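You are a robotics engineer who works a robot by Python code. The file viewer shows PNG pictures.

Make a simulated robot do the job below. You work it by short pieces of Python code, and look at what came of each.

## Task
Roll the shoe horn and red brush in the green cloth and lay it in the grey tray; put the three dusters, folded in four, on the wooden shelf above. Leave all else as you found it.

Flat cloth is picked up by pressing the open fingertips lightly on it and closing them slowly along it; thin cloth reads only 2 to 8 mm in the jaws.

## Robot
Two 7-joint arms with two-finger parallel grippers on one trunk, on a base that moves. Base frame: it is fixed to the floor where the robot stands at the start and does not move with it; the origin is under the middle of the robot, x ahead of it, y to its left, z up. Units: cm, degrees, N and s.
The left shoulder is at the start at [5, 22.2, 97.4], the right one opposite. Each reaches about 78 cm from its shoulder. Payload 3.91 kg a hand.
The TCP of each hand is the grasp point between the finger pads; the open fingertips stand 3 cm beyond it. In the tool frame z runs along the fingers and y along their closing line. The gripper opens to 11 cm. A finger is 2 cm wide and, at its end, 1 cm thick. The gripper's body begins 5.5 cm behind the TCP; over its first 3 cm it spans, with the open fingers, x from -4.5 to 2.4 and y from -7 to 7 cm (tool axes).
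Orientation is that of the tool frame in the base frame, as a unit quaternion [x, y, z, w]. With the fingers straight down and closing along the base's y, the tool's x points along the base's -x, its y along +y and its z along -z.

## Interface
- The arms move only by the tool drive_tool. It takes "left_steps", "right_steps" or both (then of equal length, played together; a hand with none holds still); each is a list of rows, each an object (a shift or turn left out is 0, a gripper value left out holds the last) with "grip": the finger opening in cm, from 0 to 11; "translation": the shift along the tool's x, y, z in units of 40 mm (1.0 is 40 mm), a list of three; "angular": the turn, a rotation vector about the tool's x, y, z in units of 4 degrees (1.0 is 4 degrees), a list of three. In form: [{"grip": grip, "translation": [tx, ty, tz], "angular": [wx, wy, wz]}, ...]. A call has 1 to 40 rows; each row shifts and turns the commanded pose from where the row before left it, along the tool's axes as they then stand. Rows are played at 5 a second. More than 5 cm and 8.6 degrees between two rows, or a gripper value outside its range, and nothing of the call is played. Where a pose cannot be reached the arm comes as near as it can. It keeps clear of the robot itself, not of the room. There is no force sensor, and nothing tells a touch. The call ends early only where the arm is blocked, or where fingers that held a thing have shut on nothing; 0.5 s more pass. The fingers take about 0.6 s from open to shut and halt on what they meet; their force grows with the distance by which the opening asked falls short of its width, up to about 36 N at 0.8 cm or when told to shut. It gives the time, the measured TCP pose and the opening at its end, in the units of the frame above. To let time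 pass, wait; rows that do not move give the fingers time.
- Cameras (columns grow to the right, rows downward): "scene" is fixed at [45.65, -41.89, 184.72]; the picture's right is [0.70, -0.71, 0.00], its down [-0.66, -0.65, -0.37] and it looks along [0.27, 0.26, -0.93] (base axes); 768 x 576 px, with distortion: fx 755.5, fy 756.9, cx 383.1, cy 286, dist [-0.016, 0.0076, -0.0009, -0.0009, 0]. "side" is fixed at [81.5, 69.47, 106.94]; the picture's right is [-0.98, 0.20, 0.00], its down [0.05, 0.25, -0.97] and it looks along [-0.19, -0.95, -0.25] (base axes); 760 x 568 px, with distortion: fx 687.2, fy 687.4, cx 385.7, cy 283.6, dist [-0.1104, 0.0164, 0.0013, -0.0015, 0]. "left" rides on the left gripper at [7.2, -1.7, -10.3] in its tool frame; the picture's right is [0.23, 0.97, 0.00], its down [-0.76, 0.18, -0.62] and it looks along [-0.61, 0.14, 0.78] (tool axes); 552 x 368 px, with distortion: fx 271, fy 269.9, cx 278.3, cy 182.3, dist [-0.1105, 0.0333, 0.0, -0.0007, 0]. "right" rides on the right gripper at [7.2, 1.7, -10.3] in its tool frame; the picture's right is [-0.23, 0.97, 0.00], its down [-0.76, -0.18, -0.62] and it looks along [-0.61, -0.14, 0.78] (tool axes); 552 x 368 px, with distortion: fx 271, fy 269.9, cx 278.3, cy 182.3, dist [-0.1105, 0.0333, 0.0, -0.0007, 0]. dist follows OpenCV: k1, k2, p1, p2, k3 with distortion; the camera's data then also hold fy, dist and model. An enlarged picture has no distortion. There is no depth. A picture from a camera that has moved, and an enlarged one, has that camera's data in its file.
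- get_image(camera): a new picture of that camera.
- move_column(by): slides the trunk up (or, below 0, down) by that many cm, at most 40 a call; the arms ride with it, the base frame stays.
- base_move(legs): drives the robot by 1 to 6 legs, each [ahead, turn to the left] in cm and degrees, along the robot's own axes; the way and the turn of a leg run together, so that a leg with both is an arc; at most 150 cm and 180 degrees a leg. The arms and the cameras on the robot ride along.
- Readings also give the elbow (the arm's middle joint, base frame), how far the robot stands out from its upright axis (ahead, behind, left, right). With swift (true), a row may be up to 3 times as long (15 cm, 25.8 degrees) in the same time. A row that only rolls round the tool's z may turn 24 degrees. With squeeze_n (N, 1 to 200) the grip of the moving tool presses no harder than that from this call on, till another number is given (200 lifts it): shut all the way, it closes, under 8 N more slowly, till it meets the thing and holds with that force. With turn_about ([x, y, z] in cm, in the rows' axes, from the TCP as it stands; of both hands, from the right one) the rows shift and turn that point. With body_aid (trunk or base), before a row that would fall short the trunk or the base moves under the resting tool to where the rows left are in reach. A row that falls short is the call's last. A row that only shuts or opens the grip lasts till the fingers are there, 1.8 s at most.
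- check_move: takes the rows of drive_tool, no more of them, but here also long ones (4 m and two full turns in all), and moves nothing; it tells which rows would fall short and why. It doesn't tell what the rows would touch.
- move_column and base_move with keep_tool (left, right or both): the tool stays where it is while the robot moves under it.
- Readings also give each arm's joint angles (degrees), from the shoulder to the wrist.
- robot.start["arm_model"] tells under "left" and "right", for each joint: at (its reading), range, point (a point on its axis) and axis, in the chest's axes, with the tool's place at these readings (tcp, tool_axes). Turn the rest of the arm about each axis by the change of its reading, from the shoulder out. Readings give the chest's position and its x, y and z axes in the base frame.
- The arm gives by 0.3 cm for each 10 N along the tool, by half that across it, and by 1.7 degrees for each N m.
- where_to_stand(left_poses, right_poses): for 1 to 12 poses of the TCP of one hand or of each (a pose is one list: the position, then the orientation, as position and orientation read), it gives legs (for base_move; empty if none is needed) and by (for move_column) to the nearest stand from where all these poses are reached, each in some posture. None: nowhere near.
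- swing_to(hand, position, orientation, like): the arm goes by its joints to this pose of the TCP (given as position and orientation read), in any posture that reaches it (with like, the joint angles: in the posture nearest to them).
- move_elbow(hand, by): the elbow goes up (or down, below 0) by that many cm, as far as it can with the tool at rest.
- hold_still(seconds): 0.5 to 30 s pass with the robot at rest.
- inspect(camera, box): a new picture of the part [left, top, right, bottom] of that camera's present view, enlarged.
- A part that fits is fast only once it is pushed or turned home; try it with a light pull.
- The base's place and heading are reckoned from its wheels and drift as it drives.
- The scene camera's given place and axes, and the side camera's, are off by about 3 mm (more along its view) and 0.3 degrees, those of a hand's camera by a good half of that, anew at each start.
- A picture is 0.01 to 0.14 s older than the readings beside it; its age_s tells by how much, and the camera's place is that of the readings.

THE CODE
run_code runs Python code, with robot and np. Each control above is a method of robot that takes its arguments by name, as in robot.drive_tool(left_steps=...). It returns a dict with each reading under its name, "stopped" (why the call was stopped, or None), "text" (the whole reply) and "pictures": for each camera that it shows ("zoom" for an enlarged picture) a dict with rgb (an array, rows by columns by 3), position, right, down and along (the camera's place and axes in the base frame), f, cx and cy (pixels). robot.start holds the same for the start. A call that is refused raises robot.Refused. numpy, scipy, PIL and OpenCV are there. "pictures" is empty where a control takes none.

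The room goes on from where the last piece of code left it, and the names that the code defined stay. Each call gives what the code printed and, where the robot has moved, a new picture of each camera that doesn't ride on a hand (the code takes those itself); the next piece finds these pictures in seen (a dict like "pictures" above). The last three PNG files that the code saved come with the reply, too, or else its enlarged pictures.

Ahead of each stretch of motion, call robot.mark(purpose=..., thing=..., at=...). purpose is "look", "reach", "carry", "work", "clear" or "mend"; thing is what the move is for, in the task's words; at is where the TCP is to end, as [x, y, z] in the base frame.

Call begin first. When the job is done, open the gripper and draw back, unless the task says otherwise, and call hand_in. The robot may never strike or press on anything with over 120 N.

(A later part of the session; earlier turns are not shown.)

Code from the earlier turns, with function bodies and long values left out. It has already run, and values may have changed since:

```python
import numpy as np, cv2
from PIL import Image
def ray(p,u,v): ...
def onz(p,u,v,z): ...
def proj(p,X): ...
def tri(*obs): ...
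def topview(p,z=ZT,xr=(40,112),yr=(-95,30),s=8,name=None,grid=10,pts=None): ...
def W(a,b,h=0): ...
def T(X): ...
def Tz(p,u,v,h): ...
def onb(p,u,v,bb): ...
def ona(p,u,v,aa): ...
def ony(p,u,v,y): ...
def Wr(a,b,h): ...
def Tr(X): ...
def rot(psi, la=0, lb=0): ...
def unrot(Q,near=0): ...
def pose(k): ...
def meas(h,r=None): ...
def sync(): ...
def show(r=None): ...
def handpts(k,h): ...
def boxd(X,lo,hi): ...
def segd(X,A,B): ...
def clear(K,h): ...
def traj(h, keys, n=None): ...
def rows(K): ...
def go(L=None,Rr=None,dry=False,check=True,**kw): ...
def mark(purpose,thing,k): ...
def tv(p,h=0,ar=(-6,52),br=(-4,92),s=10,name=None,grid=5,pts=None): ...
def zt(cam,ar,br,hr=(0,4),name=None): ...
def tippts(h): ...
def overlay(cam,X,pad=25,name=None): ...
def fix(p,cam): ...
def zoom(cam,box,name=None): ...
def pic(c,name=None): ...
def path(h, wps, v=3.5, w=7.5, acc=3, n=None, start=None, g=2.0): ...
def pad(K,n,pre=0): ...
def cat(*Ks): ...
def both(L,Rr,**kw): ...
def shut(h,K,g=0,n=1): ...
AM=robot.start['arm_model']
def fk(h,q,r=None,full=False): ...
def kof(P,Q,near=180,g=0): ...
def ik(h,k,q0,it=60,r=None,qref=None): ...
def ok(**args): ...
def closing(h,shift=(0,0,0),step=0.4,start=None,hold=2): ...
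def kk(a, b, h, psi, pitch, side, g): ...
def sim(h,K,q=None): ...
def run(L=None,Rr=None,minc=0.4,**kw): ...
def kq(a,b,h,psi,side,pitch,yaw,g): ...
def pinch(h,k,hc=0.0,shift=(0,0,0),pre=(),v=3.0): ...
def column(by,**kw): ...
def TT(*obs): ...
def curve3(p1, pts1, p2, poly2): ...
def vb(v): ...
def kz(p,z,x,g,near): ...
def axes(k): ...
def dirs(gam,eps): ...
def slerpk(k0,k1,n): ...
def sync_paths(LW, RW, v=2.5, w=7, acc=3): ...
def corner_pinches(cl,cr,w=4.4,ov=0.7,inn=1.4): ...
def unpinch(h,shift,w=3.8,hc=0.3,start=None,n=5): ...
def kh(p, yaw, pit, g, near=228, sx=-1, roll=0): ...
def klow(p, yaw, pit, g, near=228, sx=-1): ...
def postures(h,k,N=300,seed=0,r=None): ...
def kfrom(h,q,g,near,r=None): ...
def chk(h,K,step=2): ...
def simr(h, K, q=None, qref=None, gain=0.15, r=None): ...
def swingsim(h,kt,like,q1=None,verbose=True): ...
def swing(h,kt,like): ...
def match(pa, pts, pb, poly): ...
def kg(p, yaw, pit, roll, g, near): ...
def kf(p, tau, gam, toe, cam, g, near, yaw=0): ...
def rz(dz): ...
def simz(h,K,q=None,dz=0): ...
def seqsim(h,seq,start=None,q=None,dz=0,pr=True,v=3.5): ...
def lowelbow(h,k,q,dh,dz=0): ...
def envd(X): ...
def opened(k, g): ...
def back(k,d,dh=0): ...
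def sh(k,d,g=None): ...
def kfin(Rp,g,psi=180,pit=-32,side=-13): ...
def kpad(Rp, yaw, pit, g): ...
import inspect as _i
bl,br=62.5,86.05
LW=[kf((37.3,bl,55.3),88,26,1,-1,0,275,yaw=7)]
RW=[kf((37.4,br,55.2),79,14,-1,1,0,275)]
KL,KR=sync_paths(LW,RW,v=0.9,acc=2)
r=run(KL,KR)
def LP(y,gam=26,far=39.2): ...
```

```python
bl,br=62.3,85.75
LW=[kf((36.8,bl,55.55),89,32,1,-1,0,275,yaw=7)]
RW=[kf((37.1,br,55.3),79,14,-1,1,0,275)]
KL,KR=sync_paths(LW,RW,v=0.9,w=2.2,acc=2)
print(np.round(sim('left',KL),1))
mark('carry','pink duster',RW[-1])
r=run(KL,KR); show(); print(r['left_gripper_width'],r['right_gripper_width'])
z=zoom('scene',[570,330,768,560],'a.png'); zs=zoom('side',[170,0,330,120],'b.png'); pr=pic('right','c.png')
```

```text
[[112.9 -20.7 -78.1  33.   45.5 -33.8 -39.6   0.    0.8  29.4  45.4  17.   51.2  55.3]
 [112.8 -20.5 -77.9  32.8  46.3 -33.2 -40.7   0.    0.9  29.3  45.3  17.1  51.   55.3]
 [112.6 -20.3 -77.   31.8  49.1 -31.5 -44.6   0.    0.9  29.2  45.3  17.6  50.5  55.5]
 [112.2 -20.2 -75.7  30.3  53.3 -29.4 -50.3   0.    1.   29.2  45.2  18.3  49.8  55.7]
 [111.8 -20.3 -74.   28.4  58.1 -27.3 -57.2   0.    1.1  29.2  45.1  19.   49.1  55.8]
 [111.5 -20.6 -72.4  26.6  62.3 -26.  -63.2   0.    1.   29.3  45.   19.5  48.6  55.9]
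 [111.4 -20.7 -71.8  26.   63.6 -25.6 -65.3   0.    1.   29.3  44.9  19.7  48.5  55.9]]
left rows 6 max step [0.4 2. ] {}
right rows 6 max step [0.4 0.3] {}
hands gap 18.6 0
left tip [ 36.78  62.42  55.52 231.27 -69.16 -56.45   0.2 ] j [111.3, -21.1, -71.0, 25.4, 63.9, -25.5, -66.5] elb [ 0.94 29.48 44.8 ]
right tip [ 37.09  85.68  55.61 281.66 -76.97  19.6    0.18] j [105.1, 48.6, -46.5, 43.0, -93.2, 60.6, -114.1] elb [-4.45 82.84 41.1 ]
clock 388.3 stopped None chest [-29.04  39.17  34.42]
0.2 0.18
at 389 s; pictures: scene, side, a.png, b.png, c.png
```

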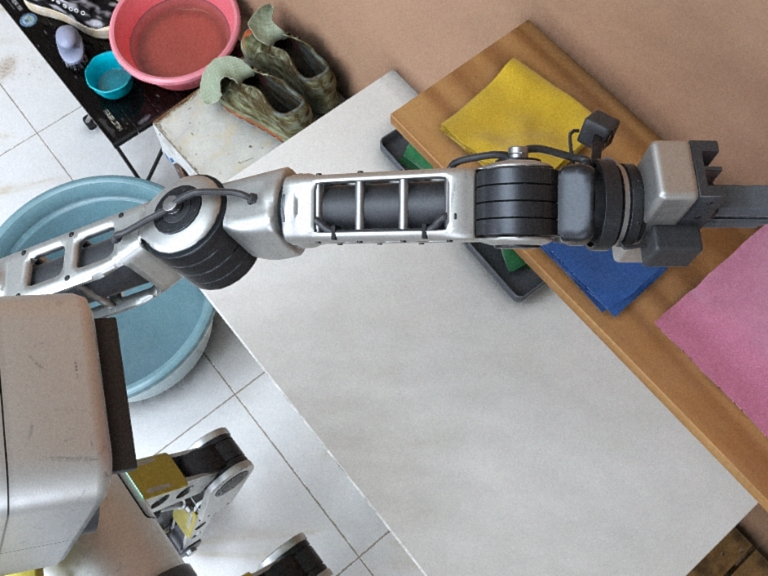

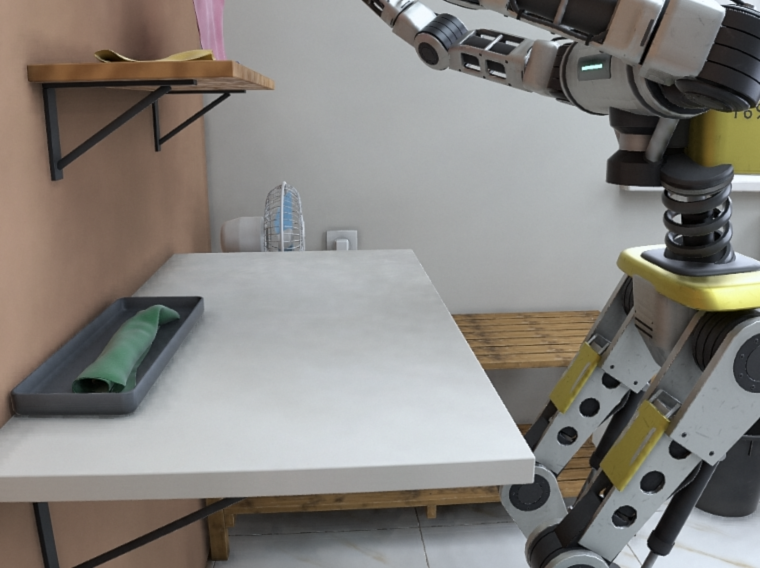

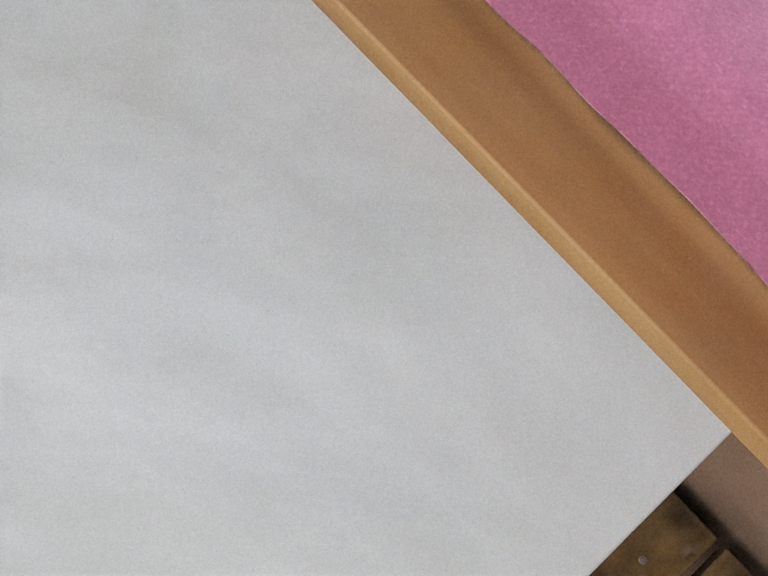

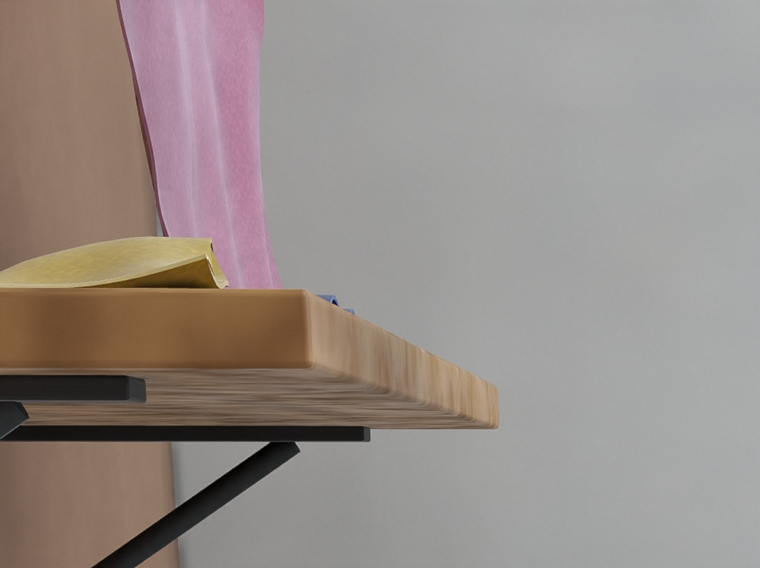

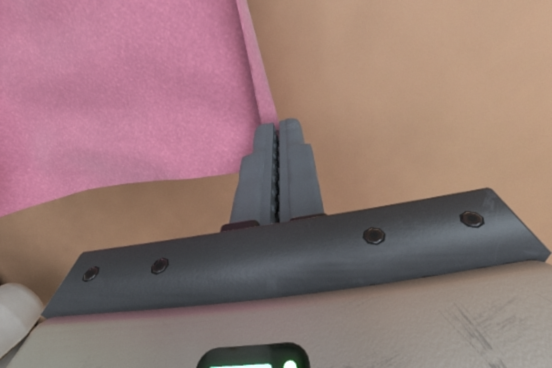

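```python
sc=seen['scene']; sc=fix(sc,'scene')
z2=zoom('scene',[630,260,768,460],'a.png')
print(z2['rgb'].shape)
for uv in [(487,0),(540,50),(600,112),(680,190),(766,285)]:
    print(uv,np.round(Tz(z,*uv,33.9),1))
print('corner',np.round(Tz(sc,655,323,33.9),1))
tv(z2,33.9,(22,48),(56,84),25,'b.png',2)
```

```text
(576, 768, 3)
(487, 0) [32.2 62.  33.9]
(540, 50) [32.3 64.8 33.9]
(600, 112) [32.2 68.  33.9]
(680, 190) [32.3 72.1 33.9]
(766, 285) [32.  76.7 33.9]
corner [32.2 61.  33.9]
at 389 s; pictures: a.png, b.png
```

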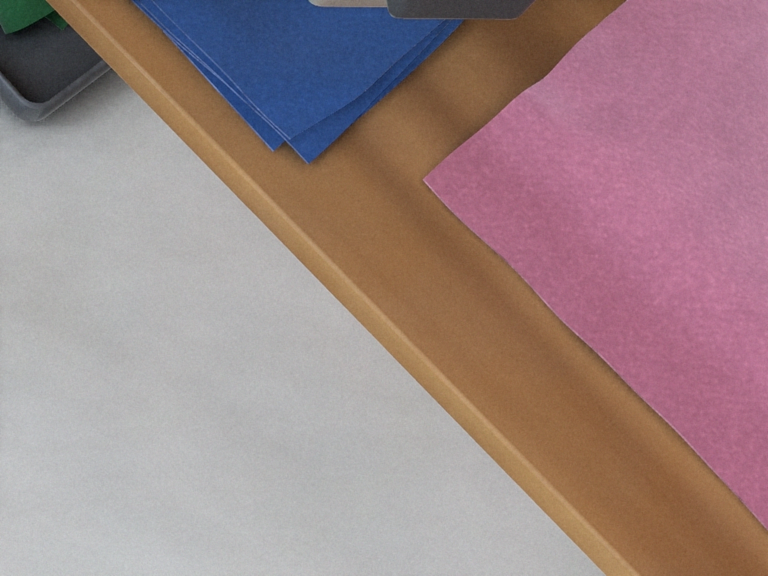

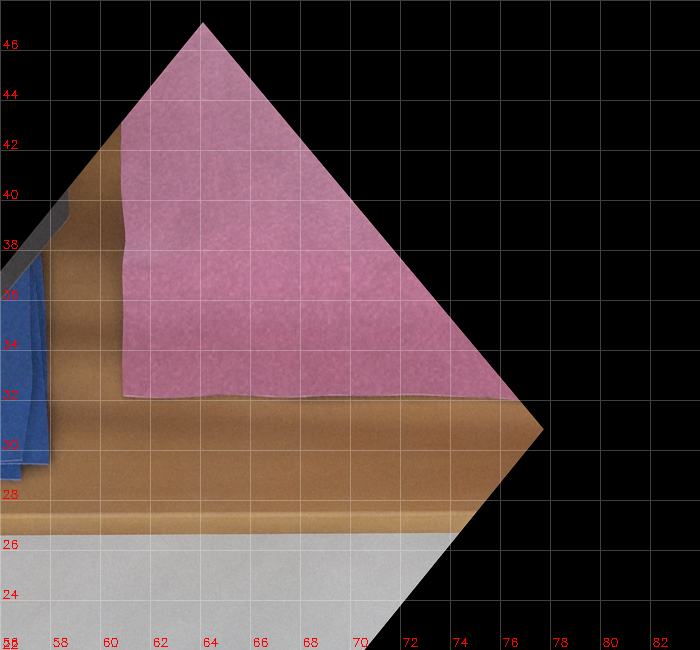

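```python
import types
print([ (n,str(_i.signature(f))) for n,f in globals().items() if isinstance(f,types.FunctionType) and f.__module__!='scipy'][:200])
zs=zoom('side',[150,0,270,90],'a.png')
pl=pic('left','b.png')
```

```text
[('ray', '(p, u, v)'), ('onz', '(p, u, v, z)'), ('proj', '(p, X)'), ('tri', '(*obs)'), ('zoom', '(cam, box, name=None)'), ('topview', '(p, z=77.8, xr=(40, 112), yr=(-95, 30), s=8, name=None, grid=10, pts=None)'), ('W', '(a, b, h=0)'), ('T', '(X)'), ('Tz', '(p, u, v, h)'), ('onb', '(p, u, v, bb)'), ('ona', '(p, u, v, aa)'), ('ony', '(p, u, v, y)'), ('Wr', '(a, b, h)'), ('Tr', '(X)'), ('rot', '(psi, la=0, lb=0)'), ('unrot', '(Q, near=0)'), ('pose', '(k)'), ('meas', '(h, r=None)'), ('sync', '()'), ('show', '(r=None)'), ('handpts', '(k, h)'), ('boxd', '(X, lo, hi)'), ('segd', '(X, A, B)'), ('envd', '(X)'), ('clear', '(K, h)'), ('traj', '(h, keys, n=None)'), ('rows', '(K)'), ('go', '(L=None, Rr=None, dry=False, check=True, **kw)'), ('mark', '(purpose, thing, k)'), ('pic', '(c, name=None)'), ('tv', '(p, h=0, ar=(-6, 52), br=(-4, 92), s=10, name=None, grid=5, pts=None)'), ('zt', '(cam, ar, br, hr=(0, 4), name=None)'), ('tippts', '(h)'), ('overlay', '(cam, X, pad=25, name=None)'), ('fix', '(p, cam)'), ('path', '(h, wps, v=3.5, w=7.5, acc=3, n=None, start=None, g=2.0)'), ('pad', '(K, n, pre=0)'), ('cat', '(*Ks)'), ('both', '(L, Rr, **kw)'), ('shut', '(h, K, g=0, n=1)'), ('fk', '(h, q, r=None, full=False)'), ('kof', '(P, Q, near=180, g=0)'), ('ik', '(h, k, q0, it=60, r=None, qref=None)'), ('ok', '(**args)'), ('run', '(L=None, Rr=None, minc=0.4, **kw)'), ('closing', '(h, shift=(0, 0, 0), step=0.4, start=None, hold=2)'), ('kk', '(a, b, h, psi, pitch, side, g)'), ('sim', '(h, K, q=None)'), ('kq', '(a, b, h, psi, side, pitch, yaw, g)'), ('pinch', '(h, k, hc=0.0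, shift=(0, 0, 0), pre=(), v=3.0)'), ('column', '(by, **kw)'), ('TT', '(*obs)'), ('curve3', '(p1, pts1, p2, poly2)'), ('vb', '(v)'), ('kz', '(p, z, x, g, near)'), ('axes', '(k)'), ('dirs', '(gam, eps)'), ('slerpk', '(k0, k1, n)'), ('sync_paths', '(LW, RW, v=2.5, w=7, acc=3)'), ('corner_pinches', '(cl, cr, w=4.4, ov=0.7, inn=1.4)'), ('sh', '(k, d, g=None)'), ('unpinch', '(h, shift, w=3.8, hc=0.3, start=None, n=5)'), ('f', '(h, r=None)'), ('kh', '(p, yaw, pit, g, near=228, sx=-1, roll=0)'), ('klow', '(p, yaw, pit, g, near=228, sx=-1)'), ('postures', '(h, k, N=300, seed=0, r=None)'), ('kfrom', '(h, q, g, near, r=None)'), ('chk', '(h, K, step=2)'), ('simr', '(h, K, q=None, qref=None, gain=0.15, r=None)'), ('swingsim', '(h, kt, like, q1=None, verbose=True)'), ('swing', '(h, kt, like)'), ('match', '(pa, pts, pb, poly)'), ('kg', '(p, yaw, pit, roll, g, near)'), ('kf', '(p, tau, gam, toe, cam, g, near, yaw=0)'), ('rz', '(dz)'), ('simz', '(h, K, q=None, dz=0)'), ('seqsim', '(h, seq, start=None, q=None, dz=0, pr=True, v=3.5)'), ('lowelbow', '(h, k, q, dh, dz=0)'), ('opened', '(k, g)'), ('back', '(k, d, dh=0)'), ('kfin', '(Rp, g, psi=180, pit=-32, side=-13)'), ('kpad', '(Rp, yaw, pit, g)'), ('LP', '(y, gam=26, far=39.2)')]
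at 389 s; pictures: a.png, b.png
```

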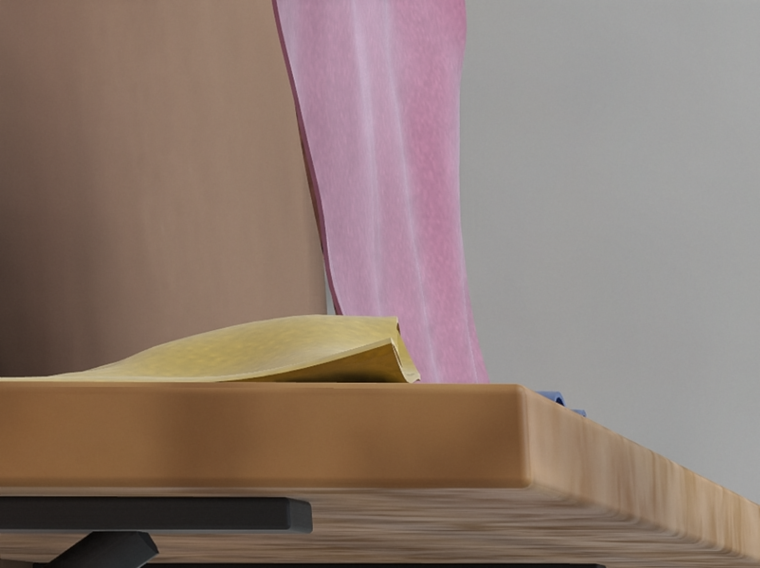

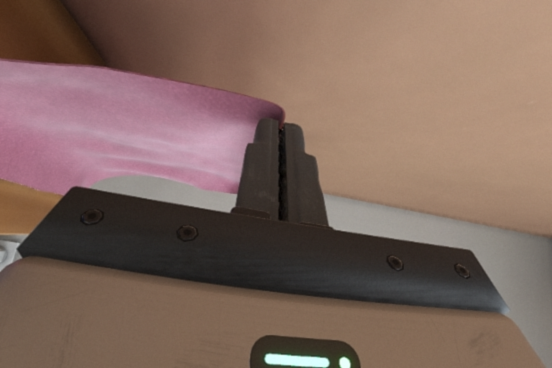

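```python
for uv in [(273,0),(285,60),(298,130),(312,190),(325,250),(340,312)]: print(np.round(onb(zs,*uv,61.2),1))
for uv in [(466,0),(462,100),(461,200),(470,300),(487,380)]: print('r',np.round(onb(zs,*uv,87),1))
from scipy.optimize import minimize
def rodsim(keys,Lg=1.5,mu=0.5,L=25.5,N=40,th=None,hem=None,step=0.4):
    # quasi-static strip: angles from the grip; keys: (a,h,angle below horizontal deg)
    ds=L/N; B=Lg**3; out=[]
    keys=np.array(keys,float); P=[keys[0]]
    for i in range(len(keys)-1):
        n=max(1,int(np.ceil(np.linalg.norm(keys[i+1,:2]-keys[i,:2])/step))); P+=list(np.linspace(keys[i],keys[i+1],n+1)[1:])
    def xy(t,p): return p[0]+np.cumsum(np.cos(t))*ds, p[1]+np.cumsum(np.sin(t))*ds
    kc=300.
    x0,y0=xy(th,P[0]); Nn=np.zeros(N)
    for p in P:
        t0=-np.radians(p[2])
        for it in range(3):
            def E(t):
                x,y=xy(t,p); d=np.diff(np.concatenate([[t0],t])); wgt=np.ones(N);wgt[0]=2
                pen=np.minimum(y-33.9,0); dx=x-x0; sq=np.sqrt(dx*dx+0.02**2)
                e=0.5*B*np.sum(wgt*d*d)/ds+ds*np.sum(y)+0.5*kc*np.sum(pen**2)+mu*np.sum(Nn*sq)
                fx=mu*Nn*dx/sq; fy=ds+kc*pen
                g=B/ds*(wgt*d-np.concatenate([d[1:],[0]]))
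                g+=ds*(-np.sin(t)*np.cumsum(fx[::-1])[::-1]+np.cos(t)*np.cumsum(fy[::-1])[::-1])
                return e,g
            th=minimize(E,th,jac=True,method='BFGS',options=dict(maxiter=300,gtol=1e-4)).x
            x,y=xy(th,p); Nn=-kc*np.minimum(y-33.9,0)
        x0,y0=x,y; out.append((np.concatenate([[p[0]],x]),np.concatenate([[p[1]],y])))
    return out,th
import time
def drawrods(outs,name,every=4):
    ims=[]
    for out in outs:
        im=np.full((420,380,3),255,np.uint8)
        for A in range(24,50,2): cv2.line(im,((A-24)*14,0),((A-24)*14,420),(230,230,230),1); cv2.putText(im,str(A),((A-24)*14,415),0,0.35,(0,0,0),1)
        for i,(x,y) in enumerate(out):
            if i%every==0 or i==len(out)-1:
                c=(255,0,0) if i==len(out)-1 else (0,int(200*i/len(out)),200)
                cv2.polylines(im,[np.stack([(x-24)*14,400-(y-33.9)*14],1).astype(np.int32)],False,c,1,cv2.LINE_AA)
        ims.append(im)
    Image.fromarray(np.hstack(ims)).save(name)
t=time.time();INIT={}
outs=[]
for Lg,mu in [(1.2,0.5),(1.6,0.5),(2.0,0.5),(1.6,0.9)]:
    th0=np.concatenate([np.linspace(0,-1.9,5),np.full(25,-2.0),np.linspace(-2.0,-3.14,10)])
    out,th=rodsim([(32,53.5,0),(34,54,0),(36.9,55.45,0)],Lg,mu,th=th0); INIT[Lg,mu]=th; outs.append(out); print(Lg,mu,out[-1][0][-1].round(1),out[-1][0].max().round(1),time.time()-t)
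drawrods(outs,'a.png')
```

```text
[37.8 61.2 45.5]
[37.6 61.2 44.1]
[37.4 61.2 42.4]
[37.2 61.2 41. ]
[36.9 61.2 39.5]
[36.6 61.2 38. ]
r [36.5 87.  49.4]
r [36.8 87.  46.4]
r [37.  87.  43.4]
r [36.9 87.  40.4]
r [36.5 87.  38. ]
1.2 0.5 29.5 37.1 0.20306730270385742
1.6 0.5 29.8 37.3 0.4218716621398926
2.0 0.5 30.1 37.6 0.6638443470001221
1.6 0.9 29.0 37.3 0.8790268898010254
at 389 s; pictures: a.png
```

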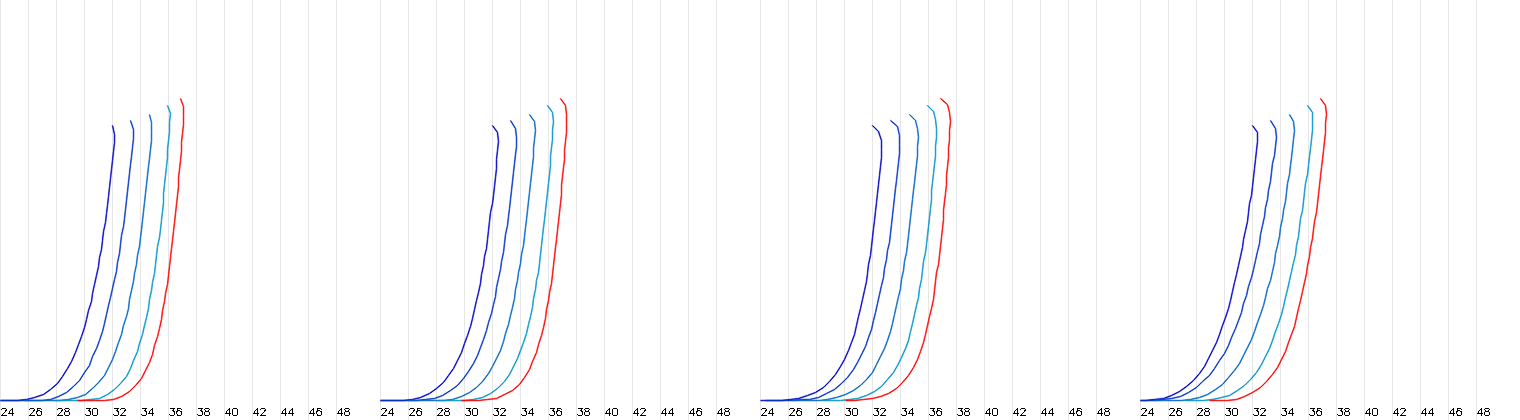

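```python
obs=np.array([(37.8,45.5),(37.4,42.4),(36.9,39.5),(36.6,38.0)])
res=[];INIT={}
for Lg in [1.4,1.8,2.2,2.6,3.0]:
  for mu in [0.15,0.3,0.5,0.8]:
    for L in [24.3,24.9,25.5]:
        th0=np.concatenate([np.linspace(0,-1.9,5),np.full(25,-2.0),np.linspace(-2.0,-3.14,10)])
        out,th=rodsim([(33,53.5,0),(34.5,54.3,0),(36.9,55.45,0)],Lg,mu,L=L,th=th0,step=0.6); INIT[Lg,mu,L]=th
        x,y=out[-1]; m=(y>34.5)&(np.arange(len(y))>4)
        e=np.interp(obs[:,1],y[m][::-1],x[m][::-1])-obs[:,0]
        res.append((np.sqrt((e**2).mean()+(x[-1]-32.1)**2),Lg,mu,L,e.round(1),x[-1].round(1)))
for r_ in sorted(res,key=lambda r:r[0])[:14]: print(r_)
```

```text
(np.float64(0.12980621179995835), 2.6, 0.3, 24.3, array([-0.1,  0. ,  0.1, -0. ]), np.float64(32.2))
(np.float64(0.2203073958887912), 2.2, 0.3, 24.3, array([-0.4, -0.2, -0. , -0. ]), np.float64(32.2))
(np.float64(0.29550365205630597), 1.8, 0.15, 24.9, array([-0.5, -0.2,  0.1,  0.2]), np.float64(32.0))
(np.float64(0.3177453428919905), 3.0, 0.3, 24.3, array([0.2, 0.3, 0.2, 0. ]), np.float64(32.3))
(np.float64(0.32073901795725435), 2.2, 0.15, 24.9, array([-0.2,  0.1,  0.4,  0.4]), np.float64(32.2))
(np.float64(0.3573286594540501), 3.0, 0.5, 24.3, array([-0. , -0. , -0.2, -0.5]), np.float64(31.9))
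(np.float64(0.41591259809750836), 1.8, 0.3, 24.3, array([-0.6, -0.4, -0.2, -0.1]), np.float64(32.3))
(np.float64(0.4389140895057848), 2.6, 0.15, 24.9, array([0.1, 0.3, 0.5, 0.5]), np.float64(32.2))
(np.float64(0.49871894568776637), 3.0, 0.3, 24.9, array([ 0.2,  0.2,  0.2, -0. ]), np.float64(31.6))
(np.float64(0.5030774524370111), 2.2, 0.3, 24.9, array([-0.4, -0.2, -0.1, -0.1]), np.float64(31.7))
(np.float64(0.506254578723515), 1.4, 0.15, 24.9, array([-0.8, -0.5, -0.2, -0. ]), np.float64(31.9))
(np.float64(0.5174921093829252), 2.6, 0.3, 24.9, array([-0.1,  0. ,  0.1, -0. ]), np.float64(31.6))
(np.float64(0.546080991909253), 2.6, 0.5, 24.3, array([-0.3, -0.3, -0.3, -0.5]), np.float64(31.7))
(np.float64(0.5870500258619707), 2.6, 0.15, 25.5, array([0.1, 0.3, 0.5, 0.5]), np.float64(31.7))
at 389 s; pictures: none, as the robot has not moved
```

```python
models=[(2.6,0.3,24.3),(1.8,0.3,24.3),(1.8,0.15,24.9),(2.2,0.3,24.9)]
def trial(keys,name,mus=(None,)):
    outs=[]
    for m in models:
        for mu in mus:
            out,th=rodsim([(36.9,55.45,0)]+keys,m[0],mu or m[1],L=m[2],th=INIT[m].copy(),step=0.5); outs.append(out)
            x,y=out[-1]; print(m,mu,'hem',x[-1].round(1),'loop',x.max().round(1),'maxh',y.max().round(1),'hem min',min(o[0][-1] for o in out).round(1))
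    drawrods(outs[:4] if len(mus)==1 else outs[1::2],name,5)
P1=[(38.2,50,0),(39.2,45.7,3),(38.5,42.5,6),(35,39.3,14),(32.8,37,20),(32,36,23)]
trial(P1,'a.png',(None,0.6))
P2=[(33.5,54.8,0),(33.3,53,0),(36,49.5,0),(39.2,45.7,3),(38.5,42.5,6),(35,39.3,14),(32,37,20),(29.8,35.8,23)]
trial(P2,'b.png',(None,0.6))
```

```text
(2.6, 0.3, 24.3) None hem 32.0 loop 43.0 maxh 36.1 hem min 32.0
(2.6, 0.3, 24.3) 0.6 hem 32.1 loop 43.1 maxh 36.1 hem min 32.1
(1.8, 0.3, 24.3) None hem 32.2 loop 43.3 maxh 36.0 hem min 32.1
(1.8, 0.3, 24.3) 0.6 hem 32.2 loop 43.4 maxh 36.0 hem min 32.2
(1.8, 0.15, 24.9) None hem 31.6 loop 43.3 maxh 36.0 hem min 31.6
(1.8, 0.15, 24.9) 0.6 hem 32.0 loop 43.5 maxh 36.0 hem min 32.0
(2.2, 0.3, 24.9) None hem 31.5 loop 43.2 maxh 36.0 hem min 31.5
(2.2, 0.3, 24.9) 0.6 hem 31.6 loop 43.2 maxh 36.0 hem min 31.6
(2.6, 0.3, 24.3) None hem 31.6 loop 41.7 maxh 36.2 hem min 31.6
(2.6, 0.3, 24.3) 0.6 hem 31.9 loop 41.9 maxh 36.2 hem min 31.9
(1.8, 0.3, 24.3) None hem 31.9 loop 42.1 maxh 35.8 hem min 31.9
(1.8, 0.3, 24.3) 0.6 hem 32.1 loop 42.2 maxh 35.8 hem min 32.1
(1.8, 0.15, 24.9) None hem 29.1 loop 41.1 maxh 35.8 hem min 29.1
(1.8, 0.15, 24.9) 0.6 hem 31.9 loop 42.5 maxh 35.8 hem min 31.9
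(2.2, 0.3, 24.9) None hem 31.2 loop 42.0 maxh 35.9 hem min 31.2
(2.2, 0.3, 24.9) 0.6 hem 31.4 loop 42.1 maxh 35.9 hem min 31.4
at 389 s; pictures: a.png, b.png
```

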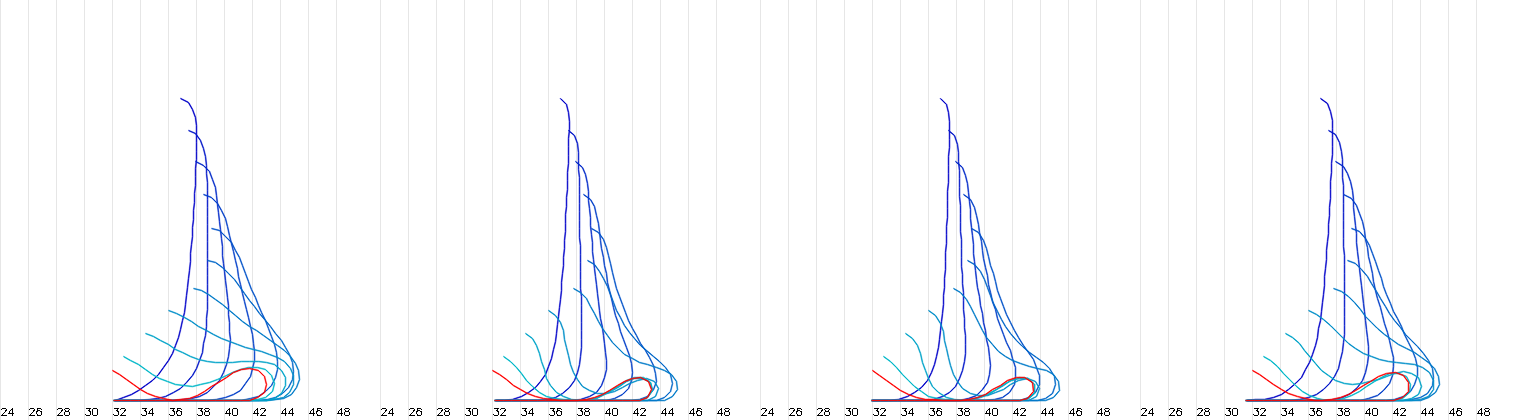

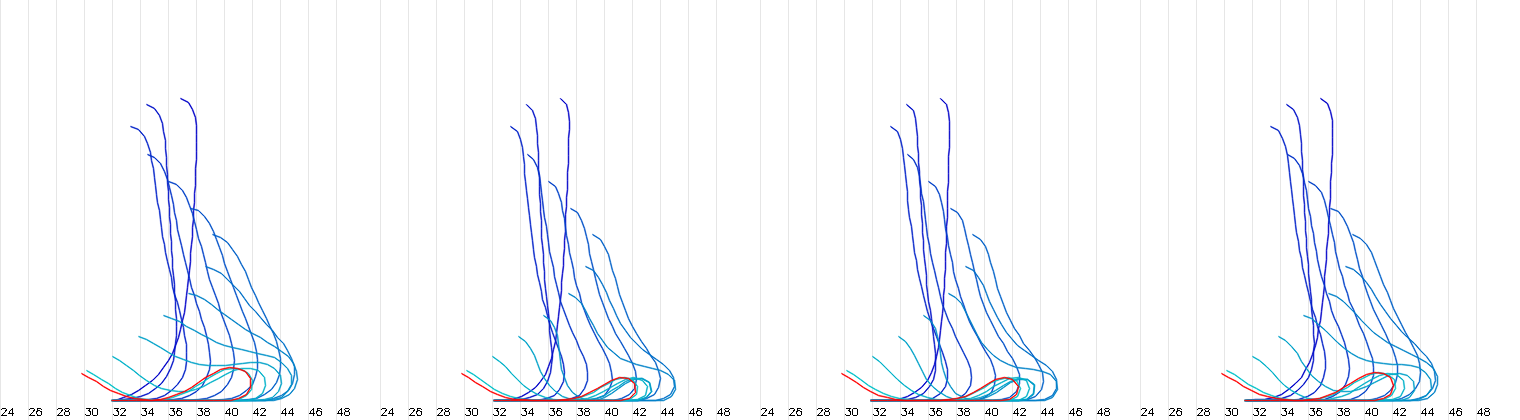

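```python
for m in [(1.1,0.15,24.9),(1.25,0.15,25.1)]:
    th0=np.concatenate([np.linspace(0,-1.9,5),np.full(25,-2.0),np.linspace(-2.0,-3.14,10)])
    out,INIT[m]=rodsim([(33,53.5,0),(34.5,54.3,0),(36.9,55.45,0)],m[0],m[1],L=m[2],th=th0,step=0.6)
models=[(1.1,0.15,24.9),(1.25,0.15,25.1),(1.4,0.15,24.9),(1.8,0.15,25.5)]
P1=[(38.2,50,0),(39.3,45.7,3),(39.0,42.5,6),(36.6,39.3,14),(34.4,37,20),(32.9,35.7,23)]
trial(P1,'a.png',(0.3,0.6))
P3=[(38.2,50,0),(39.6,45.7,3),(40,42.5,6),(38.6,39.3,14),(35.5,37,20),(32.9,35.7,23)]
trial(P3,'b.png',(0.3,0.6))
for far in [39.3,39.8,40.3]:
  for y,gam in [(7,32),(7,34),(5,36)]:
    Wp=[kf((38.2,bl,50),88,gam,1,-1,0,275,yaw=y),kf((far-0.3,bl,45.7),87,gam,1,-1,0,275,yaw=y),kf((far,bl,42.5),84,gam,1,-1,0,275,yaw=y),kf((38.2,bl,39.3),78,gam-1,1,-1,0,275,yaw=y-1),kf((35.3,bl,37),71,29,1,-1,0,275,yaw=5),kf((32.9,bl,35.7),67,26,1,-1,0,275,yaw=4)]
    K=path('left',Wp,v=1.5);S=sim('left',K)
    print(far,y,gam,len(K),'j2min',S[:,1].min().round(1),'j4min',S[:,3].min().round(1),'err',S[:,7].max().round(2),chk('left',K,1)[:140])
```

```text
(1.1, 0.15, 24.9) 0.3 hem 31.7 loop 44.0 maxh 35.7 hem min 31.7
(1.1, 0.15, 24.9) 0.6 hem 31.7 loop 43.9 maxh 35.7 hem min 31.7
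(1.25, 0.15, 25.1) 0.3 hem 31.5 loop 43.9 maxh 35.7 hem min 31.5
(1.25, 0.15, 25.1) 0.6 hem 31.5 loop 43.9 maxh 35.7 hem min 31.5
(1.4, 0.15, 24.9) 0.3 hem 31.8 loop 44.1 maxh 35.7 hem min 31.8
(1.4, 0.15, 24.9) 0.6 hem 31.8 loop 44.1 maxh 35.7 hem min 31.8
(1.8, 0.15, 25.5) 0.3 hem 31.1 loop 44.0 maxh 35.7 hem min 31.1
(1.8, 0.15, 25.5) 0.6 hem 31.2 loop 44.0 maxh 35.7 hem min 31.2
(1.1, 0.15, 24.9) 0.3 hem 31.7 loop 44.1 maxh 35.7 hem min 31.7
(1.1, 0.15, 24.9) 0.6 hem 31.7 loop 44.1 maxh 35.7 hem min 31.7
(1.25, 0.15, 25.1) 0.3 hem 31.5 loop 44.0 maxh 35.7 hem min 31.5
(1.25, 0.15, 25.1) 0.6 hem 31.5 loop 44.0 maxh 35.7 hem min 31.5
(1.4, 0.15, 24.9) 0.3 hem 31.8 loop 44.1 maxh 35.7 hem min 31.7
(1.4, 0.15, 24.9) 0.6 hem 31.8 loop 44.1 maxh 35.7 hem min 31.8
(1.8, 0.15, 25.5) 0.3 hem 31.1 loop 43.9 maxh 35.7 hem min 31.1
(1.8, 0.15, 25.5) 0.6 hem 31.2 loop 44.0 maxh 35.7 hem min 31.2
39.3 7 32 20 j2min -20.9 j4min 25.7 err 0.02 every row is in reach
39.3 7 34 20 j2min -20.9 j4min 25.7 err 0.02 every row is in reach
39.3 5 36 20 j2min -20.9 j4min 25.7 err 0.01 every row is in reach
39.8 7 32 20 j2min -20.9 j4min 25.7 err 0.02 every row is in reach
39.8 7 34 20 j2min -20.9 j4min 25.7 err 0.02 every row is in reach
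39.8 5 36 20 j2min -20.9 j4min 25.7 err 0.01 every row is in reach
40.3 7 32 20 j2min -20.9 j4min 25.7 err 0.02 every row is in reach
40.3 7 34 20 j2min -20.9 j4min 25.7 err 0.02 every row is in reach
40.3 5 36 20 j2min -20.9 j4min 25.7 err 0.02 every row is in reach
at 389 s; pictures: scene, side, a.png, b.png
```

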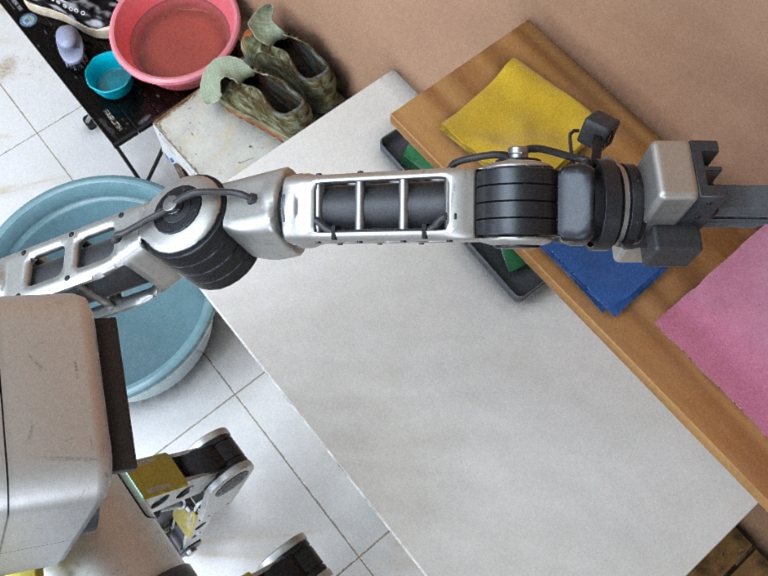

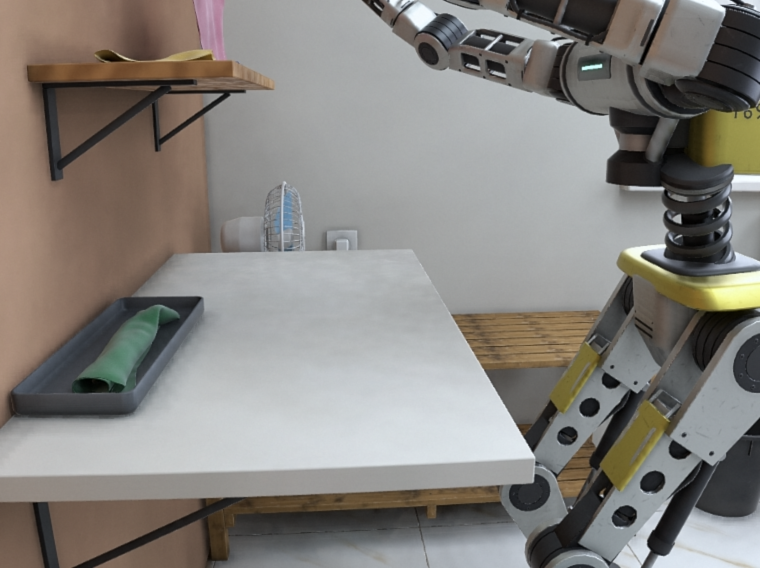

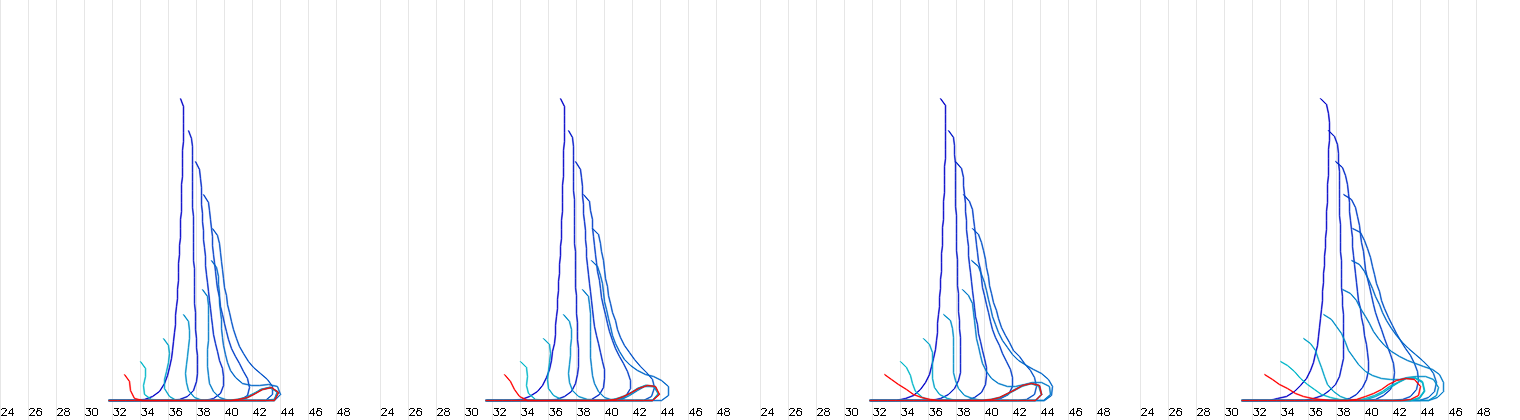

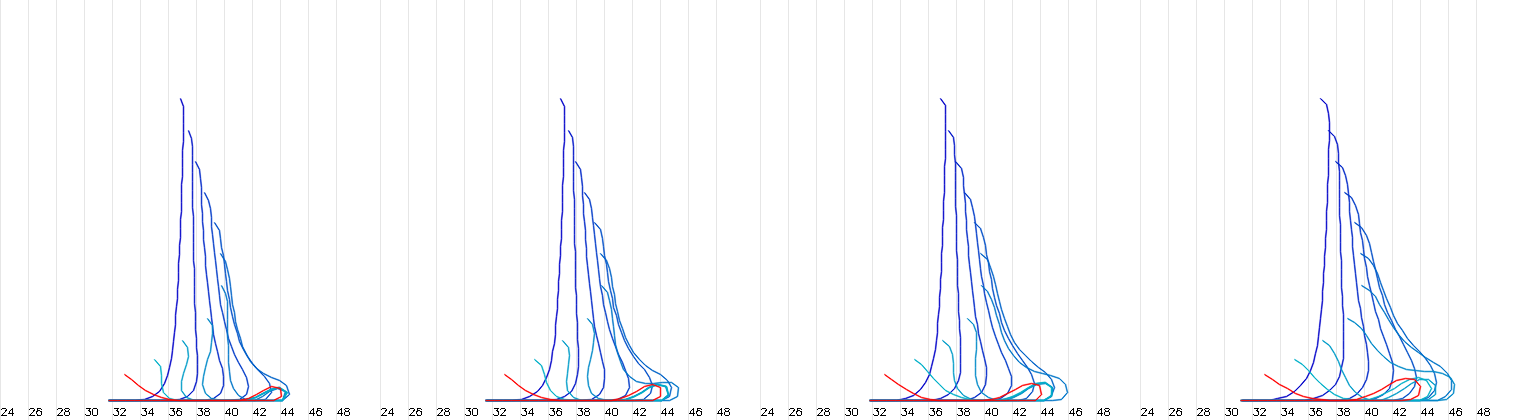

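```python
bl,br=62.3,85.85
LW=[kf((38.6,bl,50.3),88,33,1,-1,0,275,yaw=7),kf((40.2,bl,46),87,33,1,-1,0,275,yaw=7),kf((40.6,bl,42.8),84,33,1,-1,0,275,yaw=7),kf((38.6,bl,39.5),78,31,1,-1,0,275,yaw=6),kf((35.5,bl-0.1,37.1),71,28,1,-1,0,275,yaw=5),kf((33.2,bl-0.2,35.8),67,26,1,-1,0,275,yaw=4)]
RW=[kf((39.2,br,50.1),80,14,-1,1,0,275),kf((41.0,br,45.8),80,14,-1,1,0,275),kf((41.3,br,42.6),79,14,-1,1,0,275),kf((39.0,br,39.3),75,14,-1,1,0,275),kf((35.7,br,36.9),70,14,-1,1,0,275),kf((33.2,br,35.6),67,14,-1,1,0,275)]
KL,KR=sync_paths(LW,RW,v=1.6)
go(KL,KR,dry=True)
print(np.round(sim('left',KL)[::2]).astype(int));print(np.round(sim('right',KR)[::3]).astype(int))
print(sim('left',KL)[:,7].max())
```

```text
left rows 19 max step [1.5 3.1] {'shelf': (0.3, 16)}
right rows 19 max step [1.6 1.9] {'shelf': (1.2, 19), 'strut': (4.7, 19)}
hands gap 18.6 19
every row is in reach
[[111 -21 -71  26  63 -26 -66   0   1  29  45  20  48  56]
 [110 -20 -72  27  63 -25 -65   0   1  29  44  20  48  55]
 [107 -19 -73  28  62 -23 -64   0   2  29  43  21  48  53]
 [104 -20 -74  27  62 -21 -66   0   2  29  42  22  48  50]
 [101 -21 -74  24  63 -18 -69   0   2  29  40  23  48  47]
 [ 99 -21 -74  25  63 -18 -69   0   3  29  39  24  48  45]
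 [ 97 -17 -77  35  50 -24 -51   0   4  28  38  23  49  44]
 [ 96 -14 -78  45  42 -33 -38   0   4  26  38  20  50  43]
 [ 96 -13 -78  53  40 -43 -31   0   4  26  38  18  50  43]
 [ 96 -12 -78  57  39 -49 -27   0   4  25  38  16  51  44]]
[[ 105   49  -46   43  -93   60 -114    0   -5   83   41   16   91   59]
 [ 100   50  -46   46  -92   57 -115    0   -5   83   39   17   91   57]
 [  93   51  -44   47  -89   52 -117    0   -4   84   37   19   91   53]
 [  87   51  -43   48  -87   48 -120    0   -4   84   35   20   91   48]
 [  81   55  -44   55  -86   46 -117    0   -6   85   33   19   91   45]
 [  76   63  -45   66  -86   48 -108    0  -10   87   32   16   91   44]
 [  72   69  -45   74  -85   50 -103    0  -13   89   32   14   91   44]]
0.018322815389419978
at 389 s; pictures: scene, side
```

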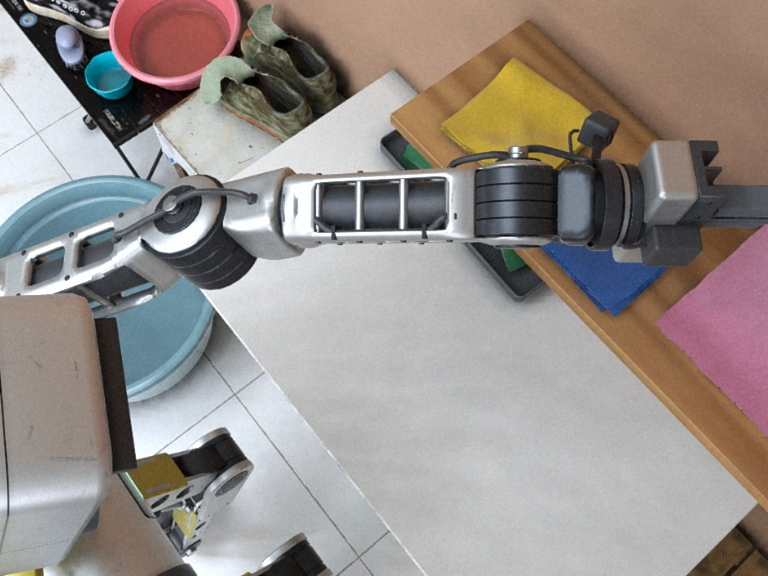

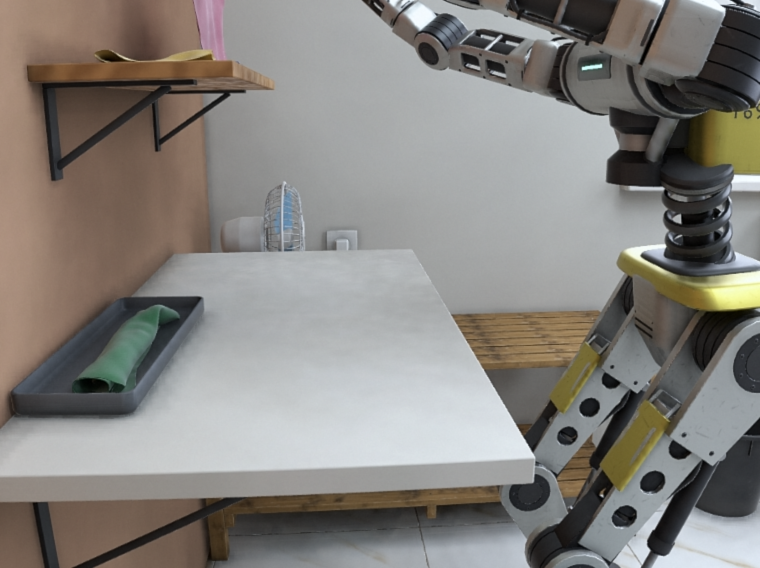

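```python
def overblue(K,h='left'):
    o=[]
    for k in K:
        A,_=handpts(k,h); X=np.array([T(x) for x in A]) if A[:,2].mean()>70 else A
        m=(X[:,0]>28.3)&(X[:,1]<58.5); m2=(X[:,0]>27)&(np.linalg.norm(X-k[:3],axis=1)>4)
        o.append((round(X[m,2].min(),1) if m.any() else None, round(X[m2,2].min(),1) if m2.any() else None))
    return o
print([(float(a) if a else None,float(b) if b else None) for a,b in overblue(KL)])
LW=[kf((38.6,bl,50.3),88,33,1,-1,0,275,yaw=7),kf((40.1,bl,46),84,33,1,-1,0,275,yaw=7),kf((40.4,bl,43),78,33,1,-1,0,275,yaw=7),kf((38.4,bl,39.8),69,31,1,-1,0,275,yaw=6),kf((35.4,bl-0.1,37.4),62,28,1,-1,0,275,yaw=5),kf((33.2,bl-0.2,35.9),61,26,1,-1,0,275,yaw=4)]
RW=[kf((39.2,br,50.1),80,14,-1,1,0,275),kf((41.0,br,45.8),80,14,-1,1,0,275),kf((41.2,br,42.8),77,14,-1,1,0,275),kf((38.8,br,39.6),71,14,-1,1,0,275),kf((35.6,br,37.1),66,14,-1,1,0,275),kf((33.2,br,35.6),65,14,-1,1,0,275)]
KL,KR=sync_paths(LW,RW,v=1.6)
go(KL,KR,dry=True)
print([(float(a) if a else None,float(b) if b else None) for a,b in overblue(KL)])
S=sim('left',KL);print(np.round(S[::2]).astype(int),S[:,7].max())
```

```text
[(50.4, 50.4), (50.1, 50.1), (49.4, 49.4), (48.2, 48.2), (46.8, 46.8), (45.5, 45.5), (44.1, 44.1), (42.7, 42.7), (41.3, 41.3), (39.9, 39.9), (38.6, 38.6), (37.4, 37.4), (36.4, 36.4), (35.6, 35.6), (34.9, 34.9), (34.4, 34.4), (37.4, 34.0), (40.3, 36.1), (43.3, 35.8), (43.3, 35.7)]
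left rows 19 max step [1.5 3.8] {'shelf': (1.1, 19)}
right rows 19 max step [1.5 2.4] {'shelf': (1.2, 19), 'strut': (4.7, 19)}
hands gap 18.6 19
every row is in reach
[(50.4, 50.4), (50.1, 50.1), (49.4, 49.4), (48.2, 48.2), (46.8, 46.8), (45.5, 45.5), (44.2, 44.2), (42.9, 42.9), (41.7, 41.7), (40.5, 40.5), (39.3, 39.3), (38.4, 38.4), (37.6, 37.6), (37.0, 37.0), (36.5, 36.5), (36.1, 36.1), (38.7, 35.5), (41.2, 36.7), (40.9, 36.3), (43.7, 36.2)]
[[111 -21 -71  26  63 -26 -66   0   1  29  45  20  48  56]
 [110 -20 -72  27  62 -25 -65   0   1  29  44  20  48  55]
 [107 -19 -73  28  61 -23 -64   0   2  29  43  21  48  52]
 [104 -20 -73  27  62 -21 -67   0   2  29  42  22  48  50]
 [102 -22 -72  22  68 -21 -74   0   2  30  41  23  48  48]
 [101 -23 -71  17  76 -23 -81   2   2  30  40  24  47  47]
 [101 -21 -77  25  71 -29 -65   0   2  29  40  23  49  47]
 [102 -18 -81  35  66 -37 -50   0   3  28  40  21  50  47]
 [103 -15 -84  45  61 -44 -38   0   3  27  41  19  51  46]
 [103 -14 -86  52  57 -47 -29   0   4  26  41  17  51  46]] 1.5892726862341198
at 389 s; pictures: scene, side
```

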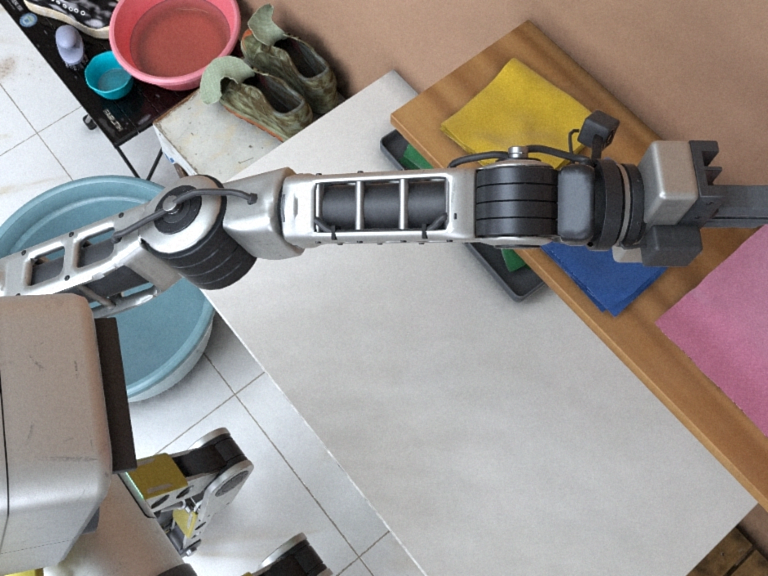

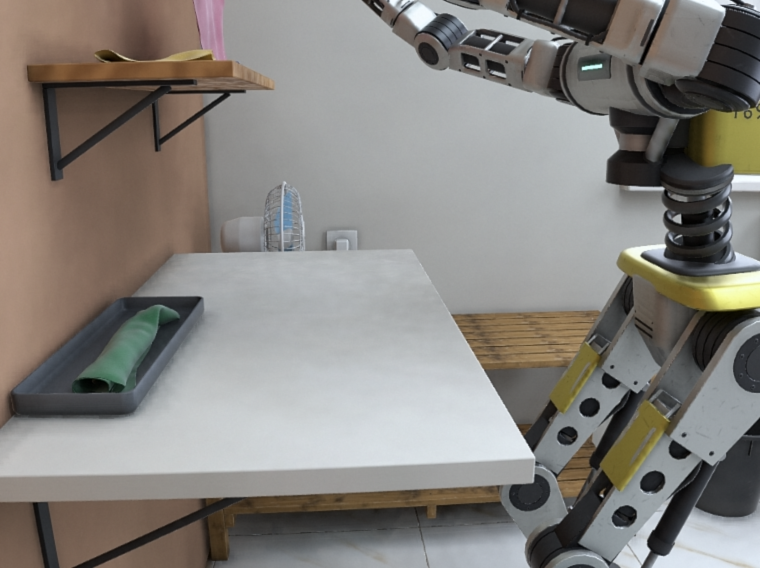

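```python
LW=[kf((38.6,bl,50.3),88,33,1,-1,0,275,yaw=7),kf((40.0,bl,46),85,33,1,-1,0,275,yaw=7),kf((40.1,bl,43),80,33,1,-1,0,275,yaw=7),kf((38.2,bl,39.8),70,31,1,-1,0,275,yaw=6),kf((35.4,bl-0.1,37.4),63,28,1,-1,0,275,yaw=5),kf((33.3,bl-0.2,35.9),62,26,1,-1,0,275,yaw=4)]
RW=[kf((39.2,br,50.1),80,14,-1,1,0,275),kf((40.9,br,45.8),80,14,-1,1,0,275),kf((41.0,br,42.8),77,14,-1,1,0,275),kf((38.7,br,39.6),71,14,-1,1,0,275),kf((35.6,br,37.1),66,14,-1,1,0,275),kf((33.3,br,35.6),65,14,-1,1,0,275)]
KL,KR=sync_paths(LW,RW,v=1.5)
S=sim('left',KL);print(S[:,7].max(),S[:,1].min()); assert S[:,7].max()<0.15
mark('work','pink duster',RW[-1])
r=run(KL,KR); show(); print(r['left_gripper_width'],r['right_gripper_width'])
z2=zoom('scene',[630,200,768,460],'a.png'); pl=pic('left','b.png'); pr=pic('right','c.png')
```

```text
0.01939416444379019 -21.175320348639318
left rows 19 max step [1.5 4.3] {'shelf': (1.1, 19)}
right rows 19 max step [1.5 2.4] {'shelf': (1.2, 19), 'strut': (4.7, 19)}
hands gap 18.6 19
left tip [ 33.33  62.24  35.93 250.04 -54.44 -35.62   0.2 ] j [99.9, -13.6, -81.2, 52.6, 51.3, -48.9, -29.7] elb [ 3.96 25.92 39.6 ]
right tip [ 33.34  85.79  35.85 278.82 -63.65  17.29   0.18] j [74.9, 68.7, -46.6, 73.4, -86.1, 52.6, -102.1] elb [-12.04  88.63  32.6 ]
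clock 393.3 stopped None chest [-29.05  39.18  34.45]
0.2 0.18
at 393 s; pictures: scene, side, a.png, b.png, c.png
```

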